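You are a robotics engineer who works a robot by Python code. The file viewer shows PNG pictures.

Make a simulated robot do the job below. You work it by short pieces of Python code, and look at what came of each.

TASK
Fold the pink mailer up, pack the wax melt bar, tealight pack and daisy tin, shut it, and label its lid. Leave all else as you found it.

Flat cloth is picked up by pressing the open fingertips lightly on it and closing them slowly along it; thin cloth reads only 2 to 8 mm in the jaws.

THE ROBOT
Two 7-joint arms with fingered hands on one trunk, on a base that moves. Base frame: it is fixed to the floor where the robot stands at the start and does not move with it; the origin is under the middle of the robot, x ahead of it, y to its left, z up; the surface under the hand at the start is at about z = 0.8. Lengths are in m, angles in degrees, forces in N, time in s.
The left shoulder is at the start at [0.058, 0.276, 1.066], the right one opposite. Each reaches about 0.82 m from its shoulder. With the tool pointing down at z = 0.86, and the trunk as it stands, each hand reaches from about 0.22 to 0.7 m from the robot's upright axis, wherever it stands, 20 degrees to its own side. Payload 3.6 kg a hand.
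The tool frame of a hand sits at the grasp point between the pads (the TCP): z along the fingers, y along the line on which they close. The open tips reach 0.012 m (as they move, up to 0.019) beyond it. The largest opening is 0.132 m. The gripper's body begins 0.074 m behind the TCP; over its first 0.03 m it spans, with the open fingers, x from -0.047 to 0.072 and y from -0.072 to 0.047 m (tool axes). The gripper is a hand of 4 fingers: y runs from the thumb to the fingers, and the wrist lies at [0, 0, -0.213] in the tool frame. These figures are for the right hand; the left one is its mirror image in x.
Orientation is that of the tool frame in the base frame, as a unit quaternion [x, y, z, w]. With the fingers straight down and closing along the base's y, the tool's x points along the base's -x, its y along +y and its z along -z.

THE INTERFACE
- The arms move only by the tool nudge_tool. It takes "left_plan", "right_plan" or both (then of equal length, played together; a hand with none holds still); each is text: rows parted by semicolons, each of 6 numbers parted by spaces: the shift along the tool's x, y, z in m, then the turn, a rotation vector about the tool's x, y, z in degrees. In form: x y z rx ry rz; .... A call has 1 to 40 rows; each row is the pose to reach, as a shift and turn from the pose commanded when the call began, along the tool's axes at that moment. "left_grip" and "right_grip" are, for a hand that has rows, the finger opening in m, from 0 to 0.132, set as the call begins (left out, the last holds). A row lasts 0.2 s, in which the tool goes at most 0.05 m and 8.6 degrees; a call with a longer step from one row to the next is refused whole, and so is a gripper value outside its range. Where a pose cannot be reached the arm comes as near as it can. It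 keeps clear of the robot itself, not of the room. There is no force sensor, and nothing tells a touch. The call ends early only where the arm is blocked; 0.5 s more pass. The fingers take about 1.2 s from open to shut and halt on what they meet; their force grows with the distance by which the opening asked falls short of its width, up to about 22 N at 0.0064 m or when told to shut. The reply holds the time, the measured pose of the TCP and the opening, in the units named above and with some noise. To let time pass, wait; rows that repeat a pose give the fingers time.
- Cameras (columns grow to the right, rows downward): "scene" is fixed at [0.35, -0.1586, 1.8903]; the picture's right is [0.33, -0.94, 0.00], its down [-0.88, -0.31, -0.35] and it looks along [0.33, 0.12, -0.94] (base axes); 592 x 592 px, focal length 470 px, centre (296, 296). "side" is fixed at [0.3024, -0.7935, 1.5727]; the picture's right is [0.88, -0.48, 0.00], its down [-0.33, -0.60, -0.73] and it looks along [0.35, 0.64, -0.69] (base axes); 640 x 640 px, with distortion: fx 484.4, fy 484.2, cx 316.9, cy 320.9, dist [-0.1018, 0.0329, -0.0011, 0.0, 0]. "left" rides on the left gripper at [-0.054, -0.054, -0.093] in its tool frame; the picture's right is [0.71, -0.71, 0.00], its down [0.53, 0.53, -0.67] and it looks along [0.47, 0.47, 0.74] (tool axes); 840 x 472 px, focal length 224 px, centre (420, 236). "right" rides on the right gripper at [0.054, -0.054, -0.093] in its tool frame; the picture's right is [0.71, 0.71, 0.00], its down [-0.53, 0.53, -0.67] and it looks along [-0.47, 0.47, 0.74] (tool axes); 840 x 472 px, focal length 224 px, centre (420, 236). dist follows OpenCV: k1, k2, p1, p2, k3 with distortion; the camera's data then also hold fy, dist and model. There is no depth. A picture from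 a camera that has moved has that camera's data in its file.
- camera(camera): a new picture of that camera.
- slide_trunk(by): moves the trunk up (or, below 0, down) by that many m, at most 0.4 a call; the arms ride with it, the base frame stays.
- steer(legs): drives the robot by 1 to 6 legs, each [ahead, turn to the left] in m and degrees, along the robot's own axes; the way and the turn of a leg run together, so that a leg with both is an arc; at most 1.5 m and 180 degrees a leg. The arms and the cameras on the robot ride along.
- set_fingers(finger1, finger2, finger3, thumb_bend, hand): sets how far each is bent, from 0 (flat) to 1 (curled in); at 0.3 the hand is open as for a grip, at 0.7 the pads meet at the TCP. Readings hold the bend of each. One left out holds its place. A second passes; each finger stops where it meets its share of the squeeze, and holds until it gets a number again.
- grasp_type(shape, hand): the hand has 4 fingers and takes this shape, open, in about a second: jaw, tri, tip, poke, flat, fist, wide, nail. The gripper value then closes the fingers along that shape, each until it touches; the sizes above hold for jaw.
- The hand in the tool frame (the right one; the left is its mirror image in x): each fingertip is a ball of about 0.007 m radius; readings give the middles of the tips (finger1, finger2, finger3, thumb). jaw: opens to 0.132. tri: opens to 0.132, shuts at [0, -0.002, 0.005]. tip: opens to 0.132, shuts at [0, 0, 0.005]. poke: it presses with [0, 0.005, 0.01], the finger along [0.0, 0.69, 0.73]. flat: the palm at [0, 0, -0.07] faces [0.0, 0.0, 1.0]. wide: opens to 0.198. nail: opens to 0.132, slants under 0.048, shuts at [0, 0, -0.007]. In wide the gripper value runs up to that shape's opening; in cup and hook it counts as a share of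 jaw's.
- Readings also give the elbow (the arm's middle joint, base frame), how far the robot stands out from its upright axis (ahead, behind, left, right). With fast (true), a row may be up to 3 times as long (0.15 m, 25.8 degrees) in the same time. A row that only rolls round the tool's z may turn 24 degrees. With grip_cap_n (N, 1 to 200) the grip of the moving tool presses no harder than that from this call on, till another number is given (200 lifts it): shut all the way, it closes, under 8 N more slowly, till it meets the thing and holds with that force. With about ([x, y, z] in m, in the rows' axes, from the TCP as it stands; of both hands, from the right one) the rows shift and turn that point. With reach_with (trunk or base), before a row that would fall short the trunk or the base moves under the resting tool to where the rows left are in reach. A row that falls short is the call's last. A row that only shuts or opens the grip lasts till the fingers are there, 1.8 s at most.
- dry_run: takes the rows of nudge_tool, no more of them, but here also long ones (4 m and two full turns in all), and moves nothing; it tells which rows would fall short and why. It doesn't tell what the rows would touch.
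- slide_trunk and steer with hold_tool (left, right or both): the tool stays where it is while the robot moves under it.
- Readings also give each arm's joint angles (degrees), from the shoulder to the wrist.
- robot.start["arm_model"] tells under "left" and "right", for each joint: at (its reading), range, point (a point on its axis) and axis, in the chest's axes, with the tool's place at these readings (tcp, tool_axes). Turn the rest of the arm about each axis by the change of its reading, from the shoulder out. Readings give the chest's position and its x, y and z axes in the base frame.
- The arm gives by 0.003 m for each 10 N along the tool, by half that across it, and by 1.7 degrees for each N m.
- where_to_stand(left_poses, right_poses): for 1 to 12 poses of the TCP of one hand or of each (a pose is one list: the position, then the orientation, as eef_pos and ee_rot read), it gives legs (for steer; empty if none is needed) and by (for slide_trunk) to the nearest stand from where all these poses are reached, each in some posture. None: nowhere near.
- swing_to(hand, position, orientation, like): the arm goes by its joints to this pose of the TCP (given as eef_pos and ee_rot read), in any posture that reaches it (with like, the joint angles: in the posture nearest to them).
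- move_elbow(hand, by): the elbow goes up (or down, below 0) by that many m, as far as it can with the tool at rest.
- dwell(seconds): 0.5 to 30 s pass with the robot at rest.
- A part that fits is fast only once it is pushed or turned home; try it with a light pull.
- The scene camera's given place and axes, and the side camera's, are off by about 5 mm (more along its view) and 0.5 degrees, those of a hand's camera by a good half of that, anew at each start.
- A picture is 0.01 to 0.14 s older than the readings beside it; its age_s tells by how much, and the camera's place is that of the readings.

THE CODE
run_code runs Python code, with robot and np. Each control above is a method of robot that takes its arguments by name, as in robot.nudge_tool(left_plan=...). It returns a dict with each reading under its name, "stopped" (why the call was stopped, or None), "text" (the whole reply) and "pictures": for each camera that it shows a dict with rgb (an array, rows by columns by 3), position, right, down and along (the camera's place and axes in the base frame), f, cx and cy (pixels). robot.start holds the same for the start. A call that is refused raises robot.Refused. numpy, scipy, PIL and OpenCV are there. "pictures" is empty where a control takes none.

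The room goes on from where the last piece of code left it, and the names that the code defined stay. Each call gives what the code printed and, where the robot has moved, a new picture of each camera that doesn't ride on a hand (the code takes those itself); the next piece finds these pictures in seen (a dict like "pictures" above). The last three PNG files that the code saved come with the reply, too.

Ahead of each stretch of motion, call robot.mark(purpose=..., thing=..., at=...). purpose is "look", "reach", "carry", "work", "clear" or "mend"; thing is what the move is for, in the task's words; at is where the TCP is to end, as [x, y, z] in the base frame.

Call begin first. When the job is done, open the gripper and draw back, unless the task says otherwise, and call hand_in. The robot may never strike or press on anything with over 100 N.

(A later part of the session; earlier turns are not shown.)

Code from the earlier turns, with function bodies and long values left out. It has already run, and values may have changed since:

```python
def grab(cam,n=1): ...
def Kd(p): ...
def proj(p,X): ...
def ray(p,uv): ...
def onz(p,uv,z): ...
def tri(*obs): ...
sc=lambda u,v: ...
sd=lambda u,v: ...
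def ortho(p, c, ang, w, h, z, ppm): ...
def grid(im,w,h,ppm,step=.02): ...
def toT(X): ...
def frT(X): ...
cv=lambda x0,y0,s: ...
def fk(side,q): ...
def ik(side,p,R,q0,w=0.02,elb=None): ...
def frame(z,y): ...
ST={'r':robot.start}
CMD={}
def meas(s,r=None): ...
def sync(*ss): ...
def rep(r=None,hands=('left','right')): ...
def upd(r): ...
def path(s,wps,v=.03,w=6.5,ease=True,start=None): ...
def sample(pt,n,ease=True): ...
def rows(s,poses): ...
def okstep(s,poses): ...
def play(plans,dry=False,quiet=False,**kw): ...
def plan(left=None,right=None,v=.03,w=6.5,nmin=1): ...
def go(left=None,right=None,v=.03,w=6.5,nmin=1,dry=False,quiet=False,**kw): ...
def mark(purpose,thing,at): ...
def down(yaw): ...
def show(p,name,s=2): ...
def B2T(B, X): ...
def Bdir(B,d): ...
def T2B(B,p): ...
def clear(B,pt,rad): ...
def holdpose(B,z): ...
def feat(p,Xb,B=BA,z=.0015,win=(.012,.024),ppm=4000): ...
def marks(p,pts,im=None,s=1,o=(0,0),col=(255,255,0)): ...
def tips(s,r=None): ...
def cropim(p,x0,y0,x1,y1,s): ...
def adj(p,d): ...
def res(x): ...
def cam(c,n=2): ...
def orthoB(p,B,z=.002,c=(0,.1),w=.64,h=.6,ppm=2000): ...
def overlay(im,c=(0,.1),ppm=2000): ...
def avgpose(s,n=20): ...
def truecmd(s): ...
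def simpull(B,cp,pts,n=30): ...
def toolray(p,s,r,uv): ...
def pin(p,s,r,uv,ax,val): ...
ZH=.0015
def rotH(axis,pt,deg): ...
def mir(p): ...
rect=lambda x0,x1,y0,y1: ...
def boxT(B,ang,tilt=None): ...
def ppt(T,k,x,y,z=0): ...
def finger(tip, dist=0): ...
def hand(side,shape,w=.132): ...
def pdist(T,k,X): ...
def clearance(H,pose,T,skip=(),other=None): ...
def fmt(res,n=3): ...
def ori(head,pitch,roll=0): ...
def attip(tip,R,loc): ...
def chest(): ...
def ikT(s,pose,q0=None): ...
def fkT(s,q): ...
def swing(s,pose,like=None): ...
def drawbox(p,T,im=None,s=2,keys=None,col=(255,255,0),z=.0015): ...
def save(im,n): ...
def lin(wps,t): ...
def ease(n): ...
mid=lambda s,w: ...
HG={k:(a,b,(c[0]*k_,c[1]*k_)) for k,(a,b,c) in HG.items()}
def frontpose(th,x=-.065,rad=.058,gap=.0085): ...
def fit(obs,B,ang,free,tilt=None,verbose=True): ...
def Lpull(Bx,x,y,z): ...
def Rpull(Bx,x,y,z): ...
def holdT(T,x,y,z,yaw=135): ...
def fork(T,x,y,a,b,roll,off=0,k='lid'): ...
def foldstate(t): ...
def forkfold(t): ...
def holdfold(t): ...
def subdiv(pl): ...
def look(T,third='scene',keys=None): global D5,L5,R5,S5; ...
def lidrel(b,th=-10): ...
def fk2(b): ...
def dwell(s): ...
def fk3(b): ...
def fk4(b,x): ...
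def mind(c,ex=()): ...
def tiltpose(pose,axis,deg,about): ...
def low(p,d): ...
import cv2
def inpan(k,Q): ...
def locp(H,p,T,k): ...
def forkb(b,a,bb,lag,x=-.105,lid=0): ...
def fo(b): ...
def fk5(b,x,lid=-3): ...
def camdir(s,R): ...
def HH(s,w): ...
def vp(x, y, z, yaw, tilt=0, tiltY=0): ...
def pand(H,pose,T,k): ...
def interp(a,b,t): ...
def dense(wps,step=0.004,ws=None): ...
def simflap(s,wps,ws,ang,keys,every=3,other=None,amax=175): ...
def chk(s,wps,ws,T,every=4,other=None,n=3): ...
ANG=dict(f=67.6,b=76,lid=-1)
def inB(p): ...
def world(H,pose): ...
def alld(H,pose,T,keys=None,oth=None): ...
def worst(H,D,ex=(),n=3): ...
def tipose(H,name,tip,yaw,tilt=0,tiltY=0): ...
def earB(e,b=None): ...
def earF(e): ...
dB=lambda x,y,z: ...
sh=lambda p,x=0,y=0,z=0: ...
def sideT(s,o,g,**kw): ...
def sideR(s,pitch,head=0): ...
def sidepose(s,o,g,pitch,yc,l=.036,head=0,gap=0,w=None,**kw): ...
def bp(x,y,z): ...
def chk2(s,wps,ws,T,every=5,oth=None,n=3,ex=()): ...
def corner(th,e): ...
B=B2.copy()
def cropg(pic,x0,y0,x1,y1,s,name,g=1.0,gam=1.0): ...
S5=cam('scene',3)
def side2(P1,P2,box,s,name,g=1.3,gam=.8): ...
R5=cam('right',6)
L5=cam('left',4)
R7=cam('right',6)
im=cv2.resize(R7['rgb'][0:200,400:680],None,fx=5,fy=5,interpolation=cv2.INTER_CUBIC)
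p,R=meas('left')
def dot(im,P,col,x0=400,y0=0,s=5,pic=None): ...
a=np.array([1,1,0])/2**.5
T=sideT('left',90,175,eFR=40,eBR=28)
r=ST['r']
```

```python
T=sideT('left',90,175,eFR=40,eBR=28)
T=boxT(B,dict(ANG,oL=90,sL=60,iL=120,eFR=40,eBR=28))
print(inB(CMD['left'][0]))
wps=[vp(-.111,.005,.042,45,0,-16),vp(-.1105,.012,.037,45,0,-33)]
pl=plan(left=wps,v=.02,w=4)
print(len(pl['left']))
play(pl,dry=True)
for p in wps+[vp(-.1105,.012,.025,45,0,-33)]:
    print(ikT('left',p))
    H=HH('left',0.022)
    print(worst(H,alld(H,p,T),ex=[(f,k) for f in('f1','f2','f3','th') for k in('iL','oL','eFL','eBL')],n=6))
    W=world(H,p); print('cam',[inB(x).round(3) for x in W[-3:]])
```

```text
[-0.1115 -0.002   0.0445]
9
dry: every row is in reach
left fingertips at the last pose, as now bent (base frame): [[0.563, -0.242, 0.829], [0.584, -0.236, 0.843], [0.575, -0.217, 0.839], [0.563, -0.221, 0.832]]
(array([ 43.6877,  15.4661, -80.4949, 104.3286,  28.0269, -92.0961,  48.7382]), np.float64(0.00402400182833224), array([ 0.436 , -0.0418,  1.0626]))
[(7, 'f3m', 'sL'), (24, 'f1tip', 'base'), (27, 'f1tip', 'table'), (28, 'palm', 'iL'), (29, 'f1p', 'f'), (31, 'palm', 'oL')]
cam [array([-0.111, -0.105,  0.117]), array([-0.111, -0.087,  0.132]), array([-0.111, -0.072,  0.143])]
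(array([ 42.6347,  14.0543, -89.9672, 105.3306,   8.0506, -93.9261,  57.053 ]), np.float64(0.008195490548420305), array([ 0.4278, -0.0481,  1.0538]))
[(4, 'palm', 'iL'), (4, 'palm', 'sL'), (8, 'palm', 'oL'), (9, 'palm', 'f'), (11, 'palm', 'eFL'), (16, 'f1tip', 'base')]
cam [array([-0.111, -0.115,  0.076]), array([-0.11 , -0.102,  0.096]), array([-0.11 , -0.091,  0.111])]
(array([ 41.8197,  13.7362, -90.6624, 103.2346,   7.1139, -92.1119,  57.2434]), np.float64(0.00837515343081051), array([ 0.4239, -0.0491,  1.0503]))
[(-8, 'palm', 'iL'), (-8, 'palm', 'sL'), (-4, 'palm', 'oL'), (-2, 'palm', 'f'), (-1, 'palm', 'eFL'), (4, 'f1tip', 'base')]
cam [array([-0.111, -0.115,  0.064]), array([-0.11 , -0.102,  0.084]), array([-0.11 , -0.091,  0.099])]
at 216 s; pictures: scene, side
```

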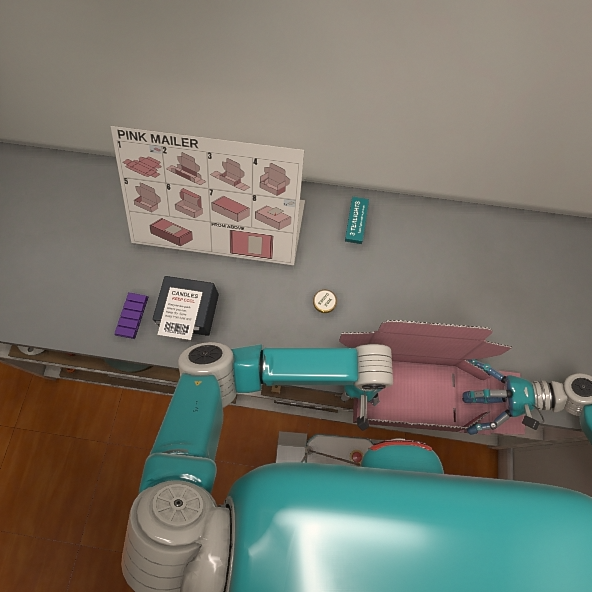

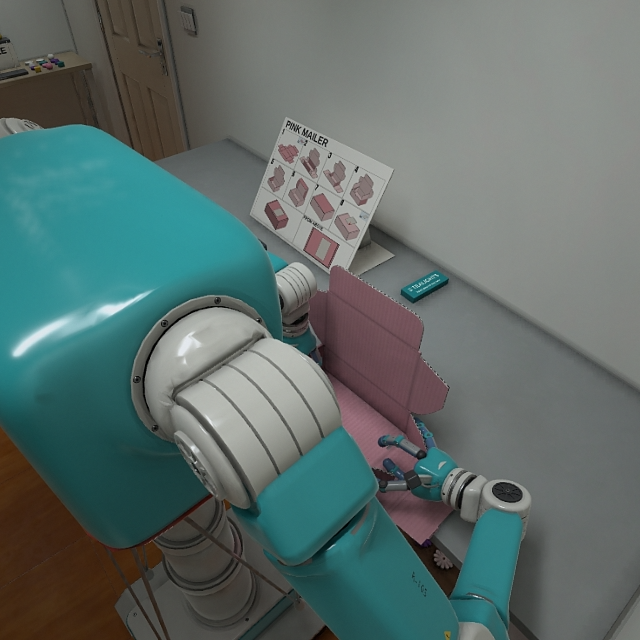

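```python
mark('work','left side wall of the pink mailer: press its top down',wps[-1][0])
r=play(pl,left_grip=0.032)
print(r['left_fingertips'],r['left_bend'])
print(inB(meas('left')[0]),[inB(t).round(4) for t in tips('left')])
R5=cam('right'); L5=cam('left')
cropg(R5,395,0,545,165,7,'a.png',1.6,0.7)
cropg(L5,0,0,840,472,2,'b.png',1.2,0.8)
```

```text
TEXT ["left joints allow a turn about the tool's z of: [160.0, -170.0]"]
left p [ 0.5171 -0.3261  0.837 ] err mm [-3.   0.3 -0. ] rot err [ 0.2  0.3 -0. ] w 0.0313 q [43.1, 14.3, -90.5, 106.4, 8.7, -94.9, 57.6] elbow [ 0.434 -0.046  1.055]
[[-0.019, 0.0004, 0.0023], [-0.0004, 0.02, 0.0004], [0.0126, 0.0004, 0.0024], [-0.0001, -0.0108, -0.0001]] [0.64, 0.64, 0.69, 0.63]
[-0.111  0.009  0.037] [array([-0.0973, -0.0008,  0.0279]), array([-0.0966,  0.0209,  0.0441]), array([-0.1196,  0.018 ,  0.04  ]), array([-0.1186,  0.0025,  0.0329])]
at 218 s; pictures: scene, side, a.png, b.png
```

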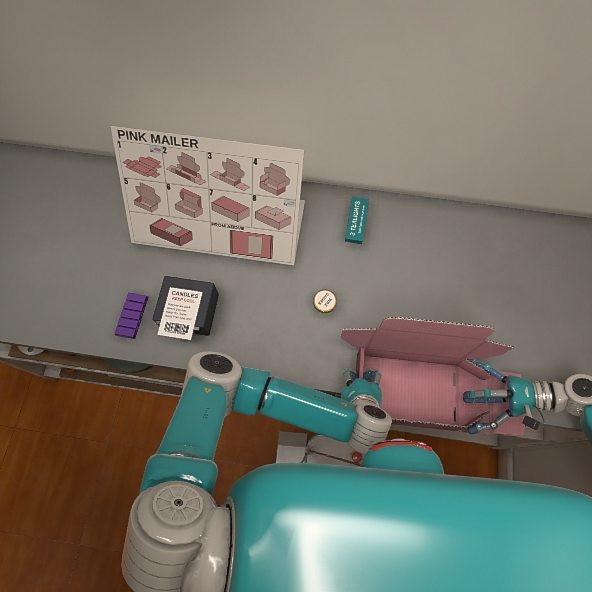

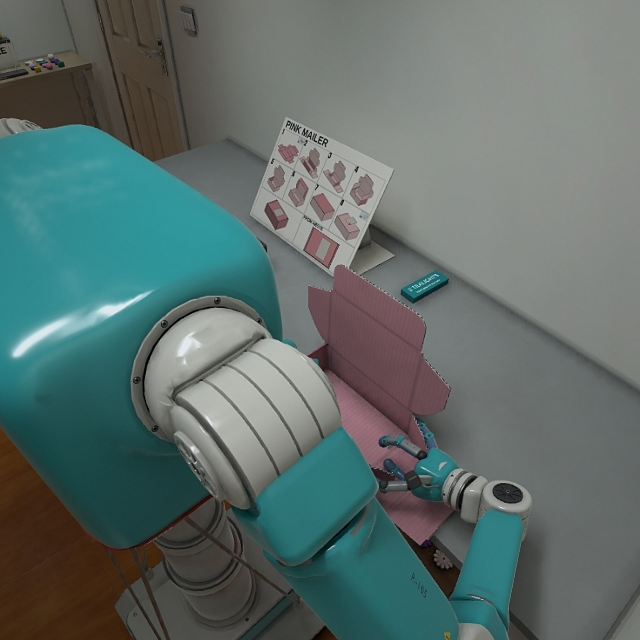

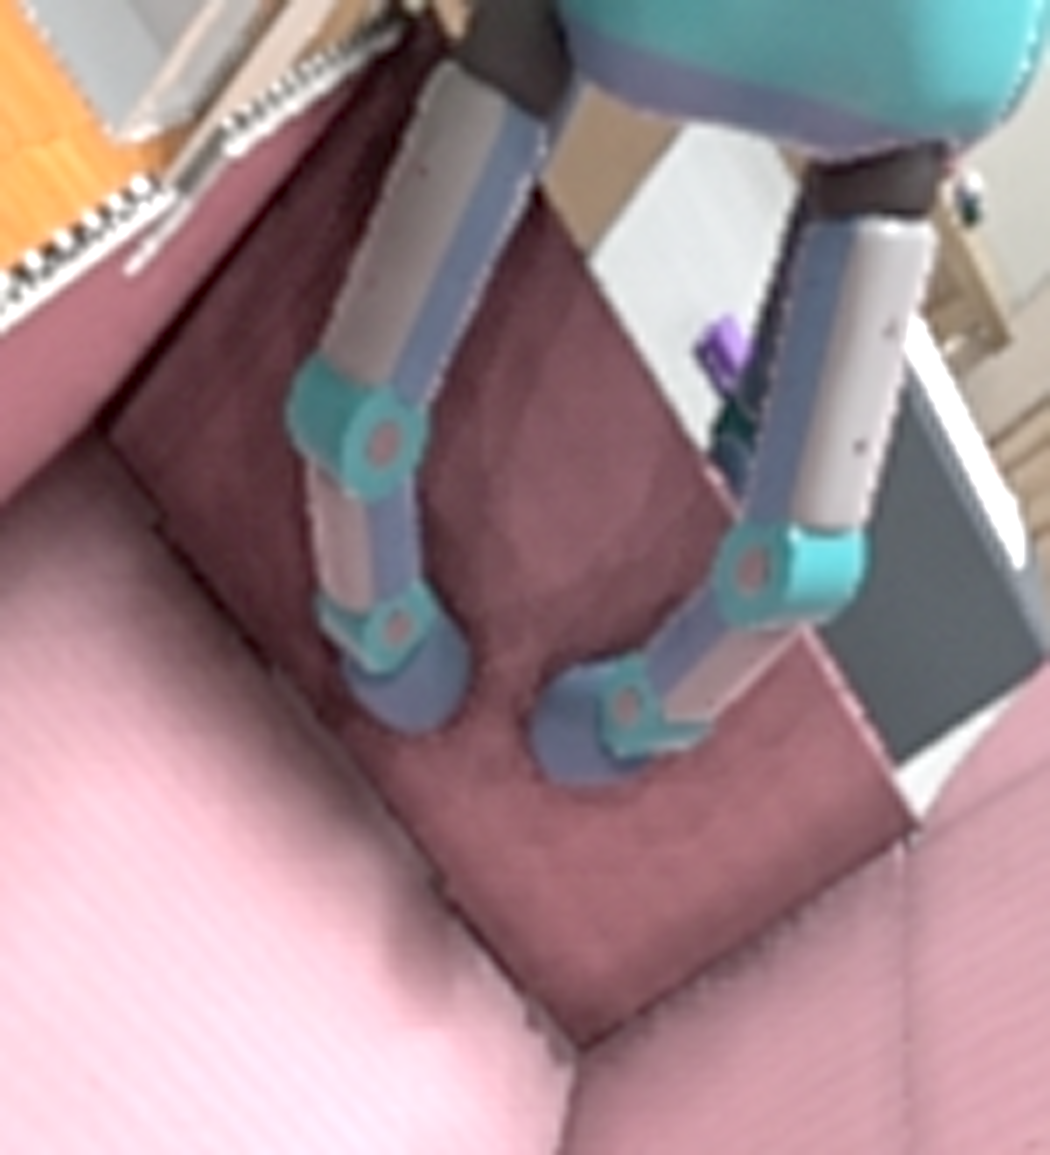

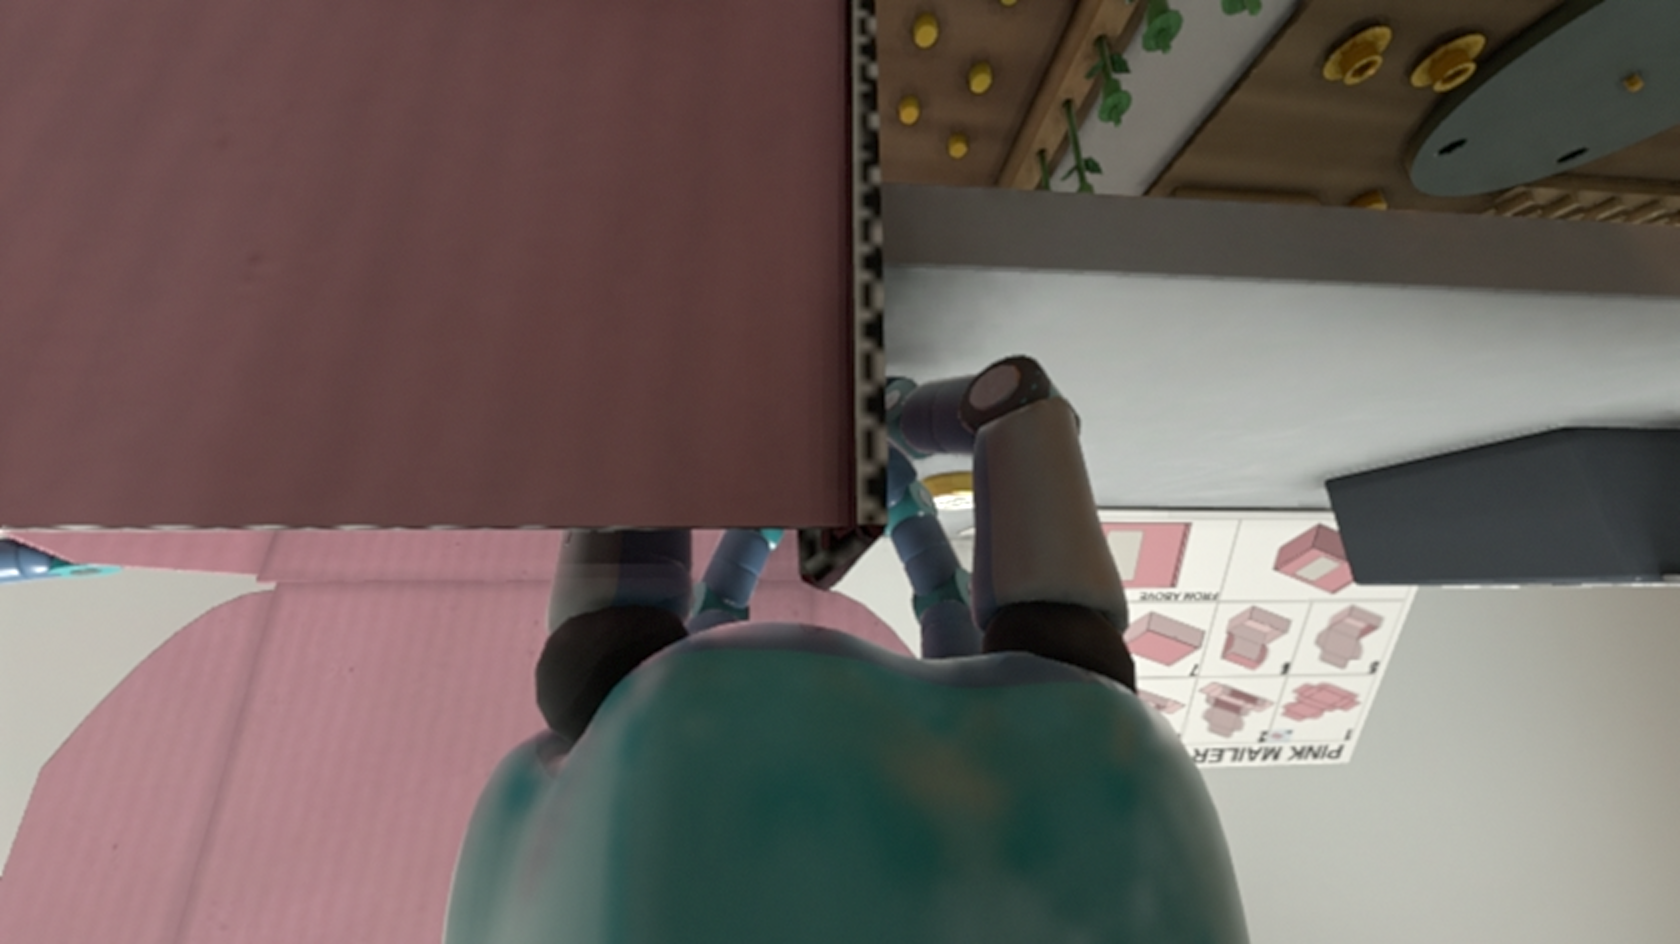

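```python
p=vp(-.1105,.010,.026,45,0,-33)
r=go(left=[p],v=.004,nmin=3)
print(r['left_fingertips'],r['left_bend'])
print(inB(meas('left')[0]),[inB(t).round(4) for t in tips('left')])
R5=cam('right'); L5=cam('left')
cropg(R5,395,0,545,165,7,'a.png',1.6,0.7)
cropg(L5,320,160,560,360,5,'b.png',1.6,0.7)
```

```text
TEXT ["left joints allow a turn about the tool's z of: [150.0, -170.0]"]
left p [ 0.5179 -0.3251  0.8298] err mm [-0.2  1.4  3.8] rot err [0.5 0.3 0.2] w 0.0299 q [42.5, 14.1, -90.9, 105.1, 8.0, -93.9, 57.8] elbow [ 0.429 -0.05   1.056]
[[-0.0191, 0.0004, 0.0011], [-0.0003, 0.0189, 0.0014], [0.0126, 0.0004, 0.0024], [0.0, -0.0092, -0.0001]] [0.65, 0.64, 0.69, 0.64]
[-0.1119  0.0098  0.0298] [array([-0.0982, -0.0006,  0.0216]), array([-0.0983,  0.0217,  0.0356]), array([-0.1206,  0.0189,  0.0328]), array([-0.1185,  0.0043,  0.0264])]
at 219 s; pictures: scene, side, a.png, b.png
```

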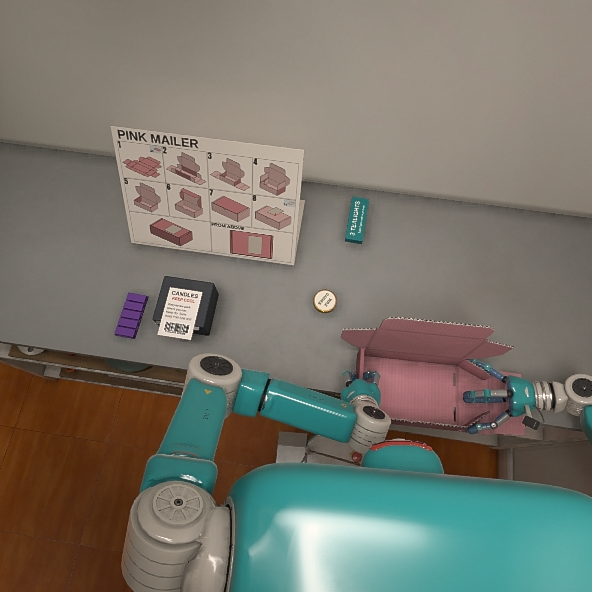

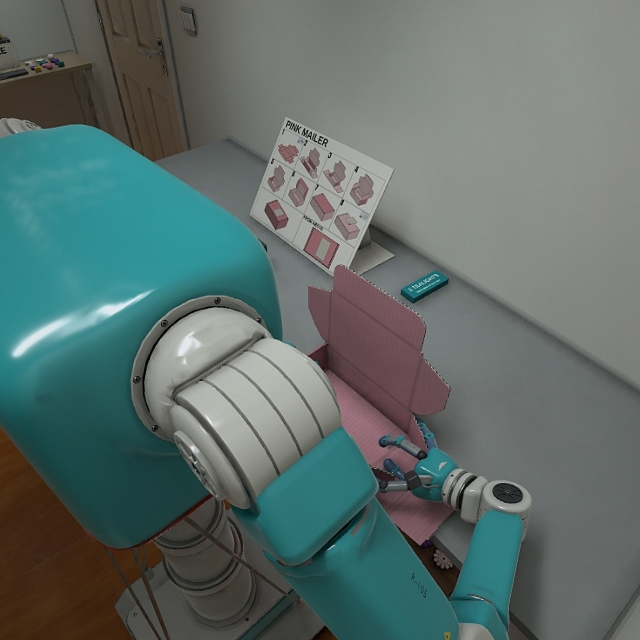

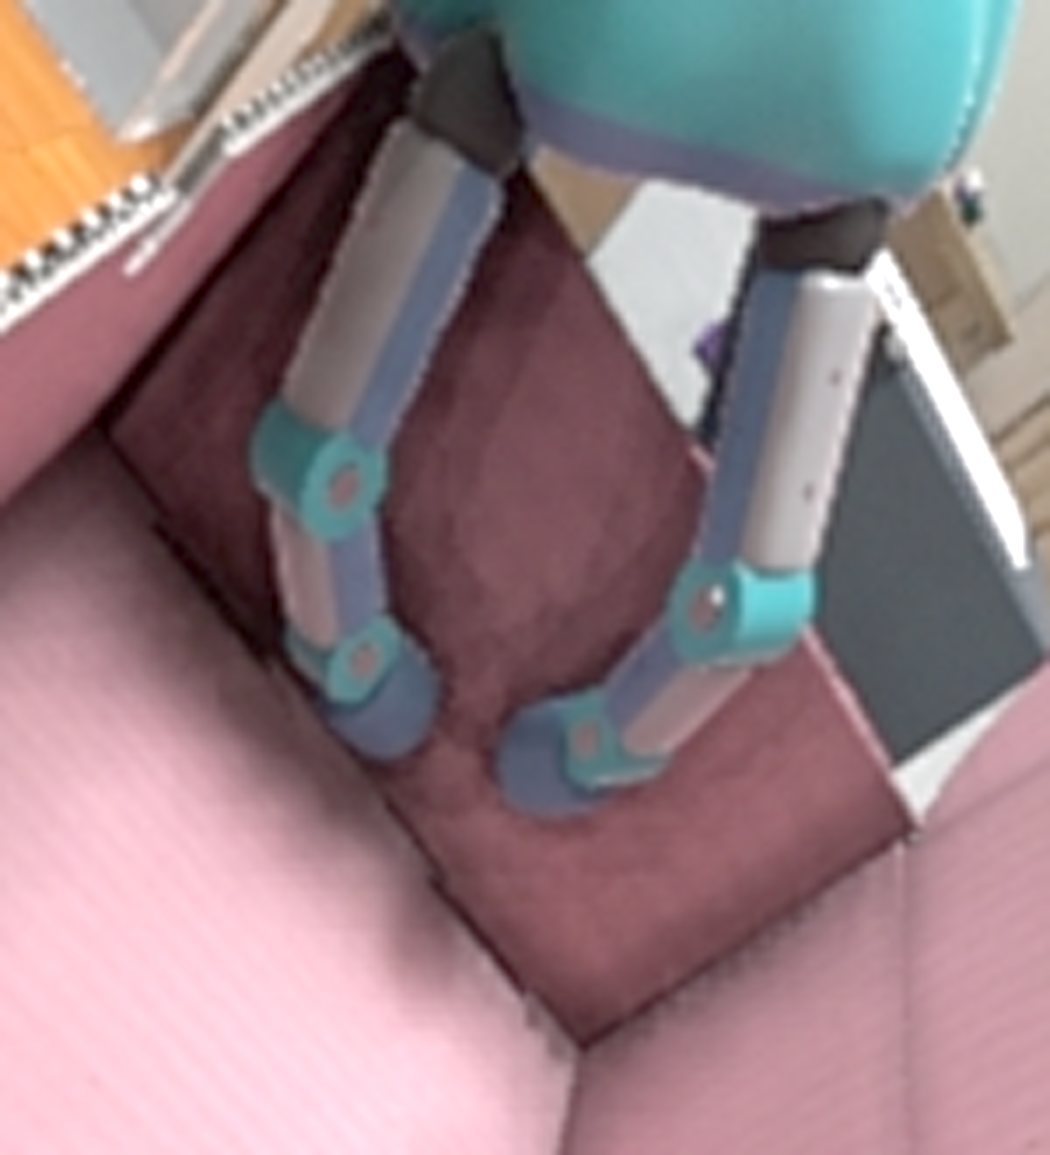

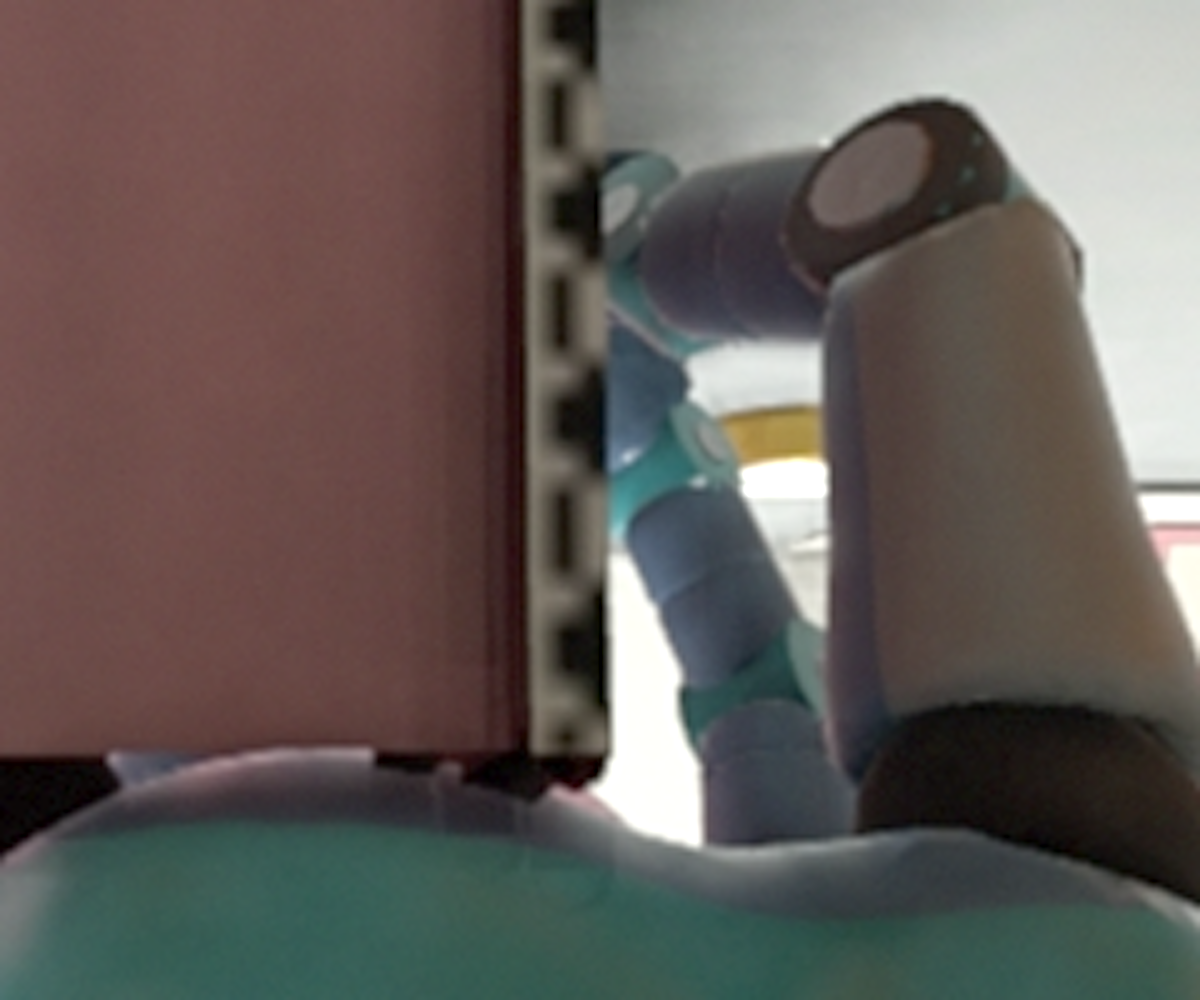

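```python
p=vp(-.1115,.010,.0245,45,0,-33)
r=go(left=[p],v=.004,nmin=4,left_grip=0.027)
print(r['left_fingertips'],r['left_bend'])
print(inB(meas('left')[0]),[inB(t).round(4) for t in tips('left')])
R5=cam('right'); L5=cam('left')
cropg(R5,395,0,545,165,7,'a.png',1.6,0.7)
cropg(L5,320,160,560,360,5,'b.png',1.6,0.7)
```

```text
TEXT ["left joints allow a turn about the tool's z of: [150.0, -170.0]"]
left p [ 0.5167 -0.3262  0.8257] err mm [-1.4 -0.7  1.2] rot err [ 0.1  0.6 -0. ] w 0.0274 q [42.2, 13.8, -91.0, 104.4, 8.1, -93.1, 57.8] elbow [ 0.428 -0.05   1.049]
[[-0.0245, -0.0006, 0.0042], [0.0003, 0.0224, 0.0052], [0.0161, -0.0004, 0.0053], [-0.0004, -0.0156, 0.0039]] [0.6, 0.6, 0.65, 0.63]
[-0.1109  0.0086  0.0257] [array([-0.0941, -0.0042,  0.0126]), array([-0.0953,  0.0249,  0.0299]), array([-0.1226,  0.0208,  0.0272]), array([-0.1217,  0.0011,  0.0164])]
at 221 s; pictures: scene, side, a.png, b.png
```

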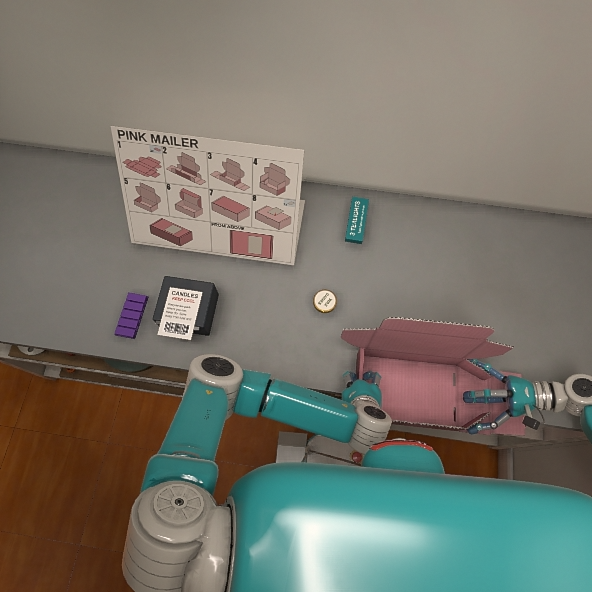

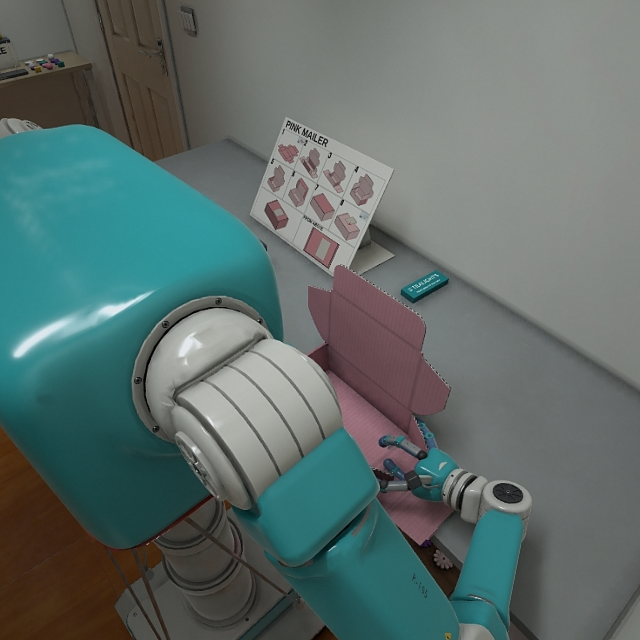

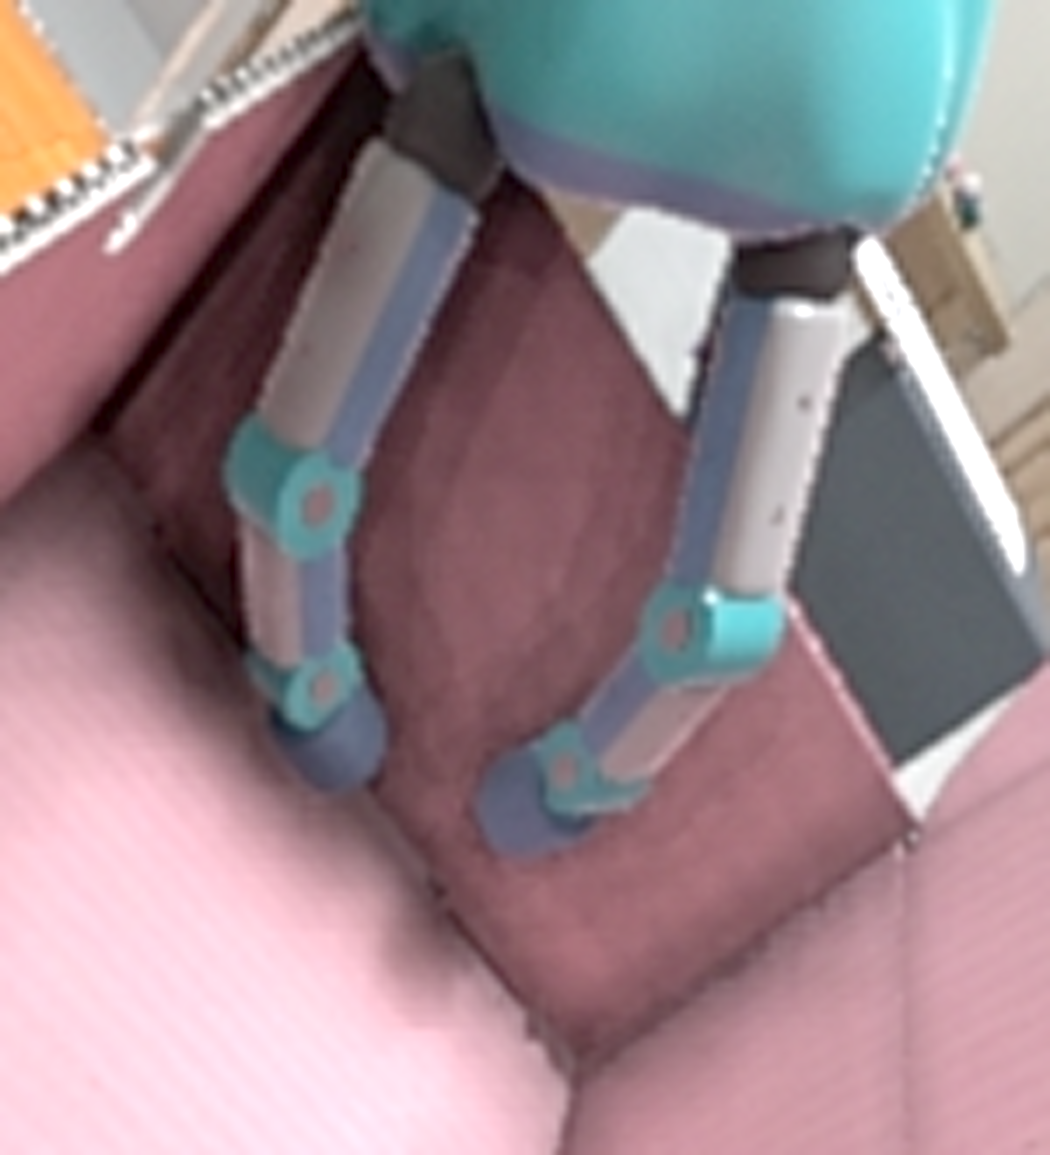

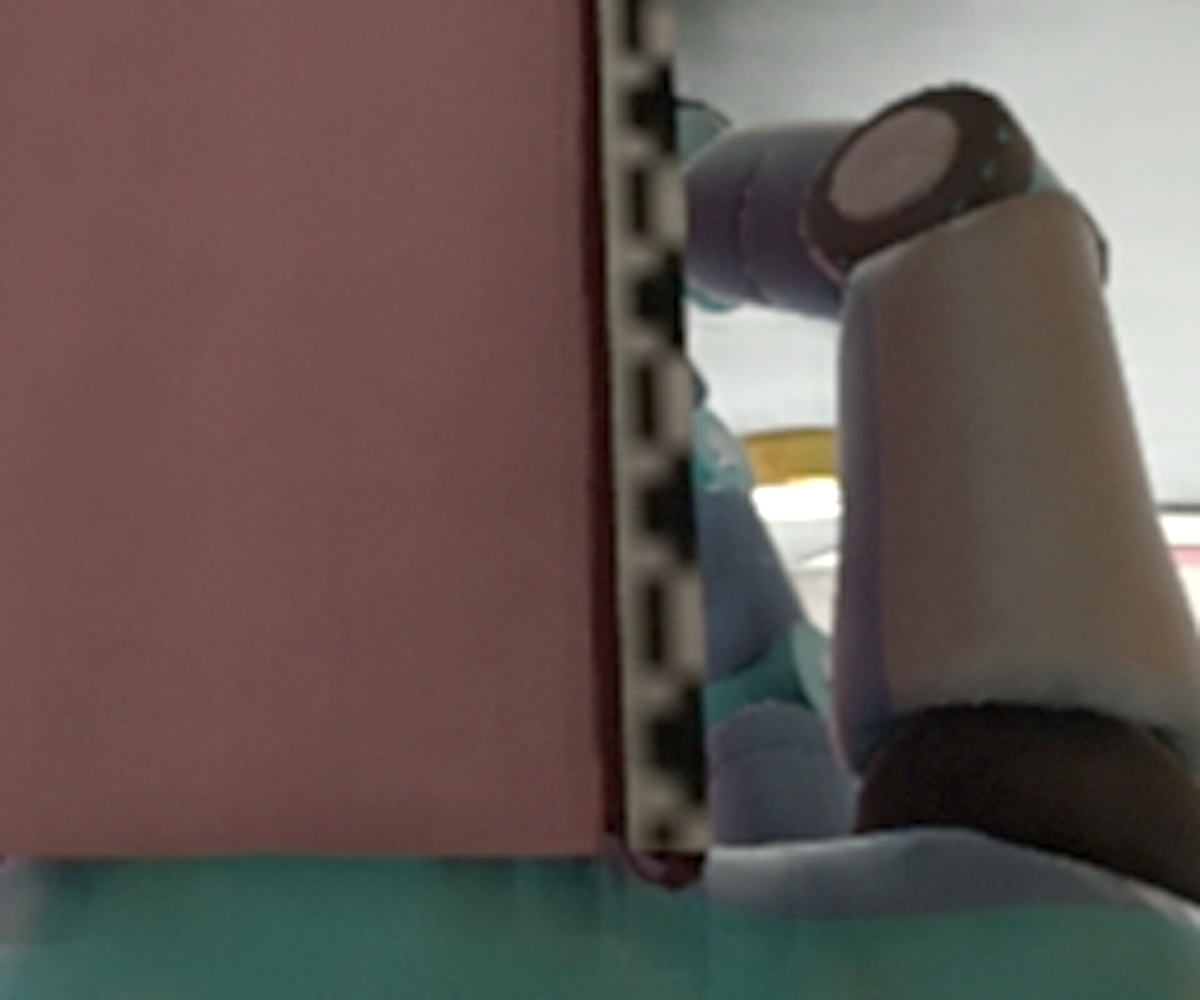

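```python
Rs=[cam('right') for i in range(4)]
avg=dict(Rs[0]); avg['rgb']=np.mean([x['rgb'].astype(np.float32) for x in Rs],0)
cropg(avg,395,40,505,165,9,'a.png',2.2,0.7)
L5=cam('left'); cropg(L5,0,0,840,472,2,'b.png',1.3,0.8)
D5=cam('side'); cropg(D5,290,320,380,410,11,'c.png',1.8,0.8)
print(inB(toT(Rs[0]['position'])))
```

```text
[ 0.2057 -0.0545  0.1306]
at 221 s; pictures: a.png, b.png, c.png
```

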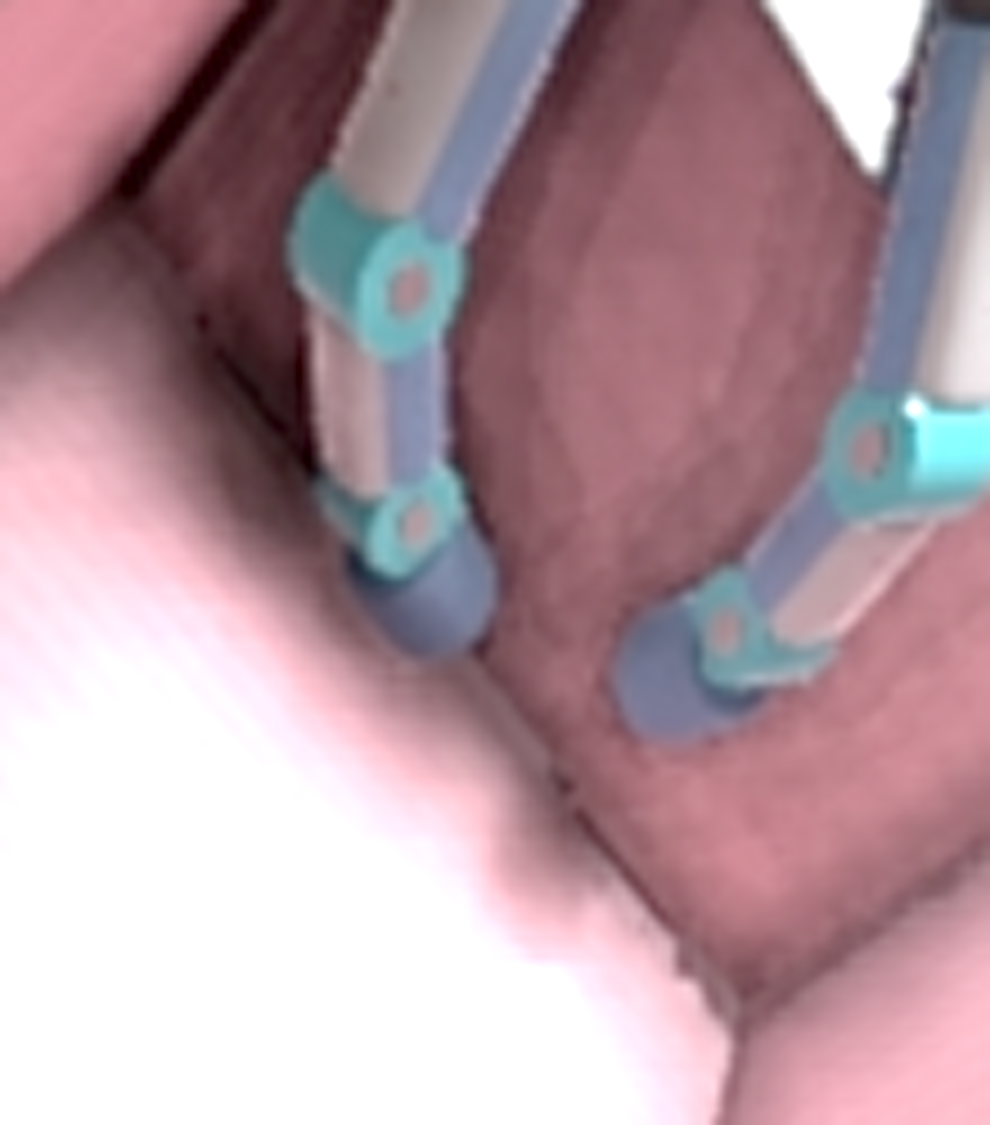

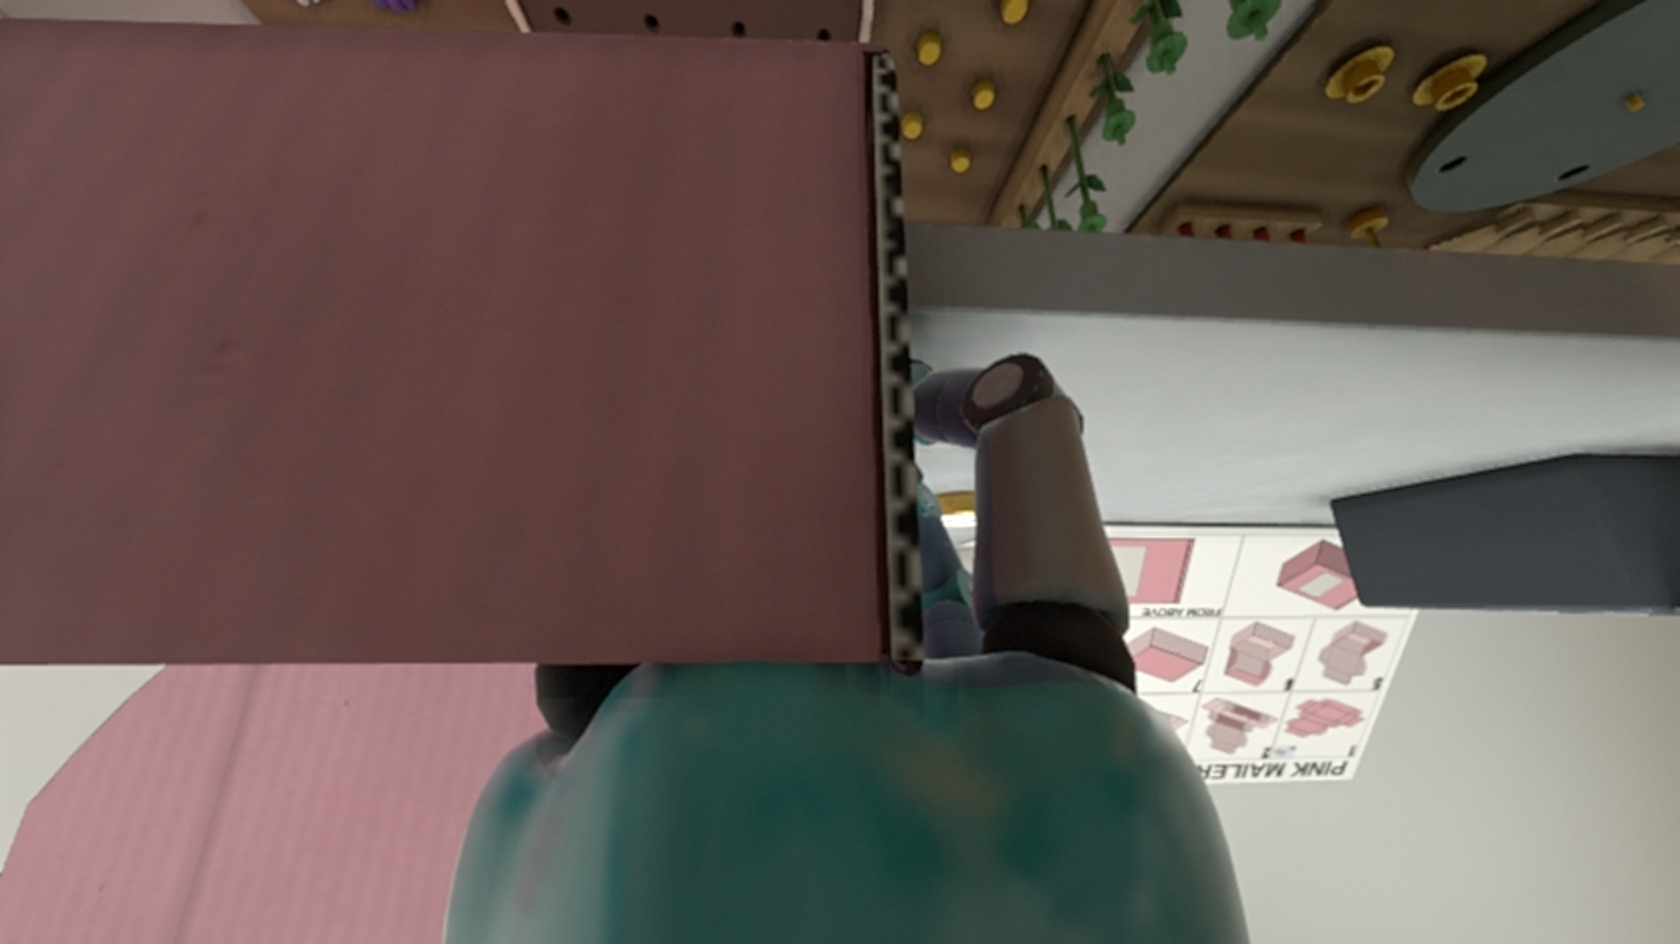

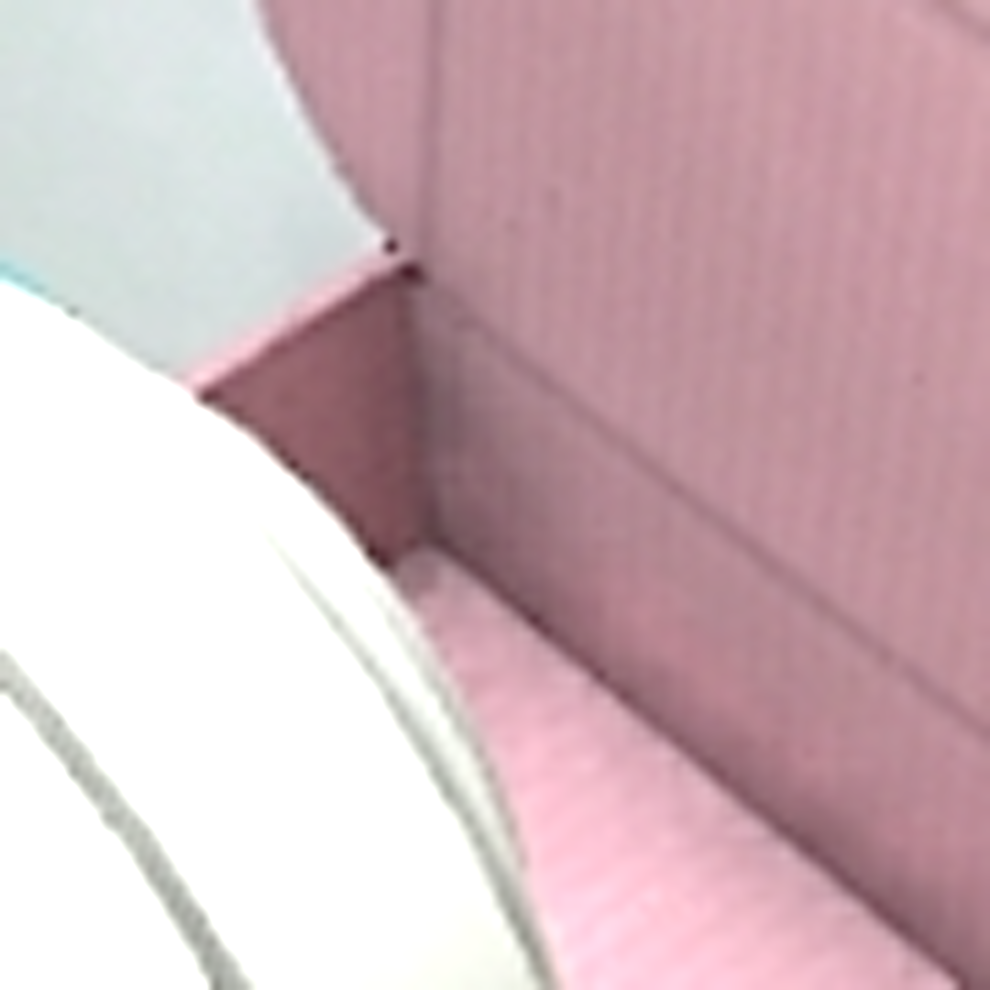

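```python
p=vp(-.1115,.013,.0205,45,0,-33)
r=go(left=[p],v=.004,nmin=2)
print(inB(meas('left')[0]),[inB(t).round(4) for t in tips('left')])
R6=cam('right'); cropg(R6,395,0,545,165,7,'c.png',1.6,0.7)
wps=[vp(-.1115,.012,.036,45,0,-28),vp(-.1115,.006,.048,45,0,-12),vp(-.1115,.0,.052,45,0,0)]
mark('clear','left side wall of the pink mailer',wps[-1][0])
r=go(left=wps,v=.02,w=5,left_grip=0.05)
print(r['left_fingertips'],r['left_bend'])
R5=cam('right'); L5=cam('left')
cropg(R5,395,0,545,165,7,'a.png',1.6,0.7)
cropg(L5,0,0,840,472,2,'b.png',1.2,0.8)
```

```text
TEXT ["left joints allow a turn about the tool's z of: [150.0, -170.0]"]
left p [ 0.5177 -0.3269  0.8223] err mm [-3.4 -1.6  1.8] rot err [-0.   0.7  0.1] w 0.0279 q [42.8, 13.6, -91.6, 103.6, 8.6, -92.3, 58.6] elbow [ 0.432 -0.052  1.053]
[-0.1102  0.0095  0.0223] [array([-0.0925, -0.003 ,  0.0102]), array([-0.0932,  0.0267,  0.0269]), array([-0.1219,  0.0217,  0.0238]), array([-0.1227,  0.0014,  0.0112])]
TEXT ["left joints allow a turn about the tool's z of: [240.0, -170.0]"]
left p [ 0.5069 -0.3269  0.8513] err mm [-1.2 -0.6 -0.7] rot err [ 0.1  0.  -0.1] w 0.0521 q [45.1, 15.4, -72.9, 99.7, 46.6, -93.1, 41.1] elbow [ 0.448 -0.044  1.071]
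[[-0.0331, 0.0004, 0.0055], [0.0006, 0.0333, 0.0054], [0.0326, 0.0003, 0.0046], [-0.0001, -0.0323, 0.0054]] [0.54, 0.54, 0.55, 0.54]
at 224 s; pictures: scene, side, c.png, a.png, b.png
```

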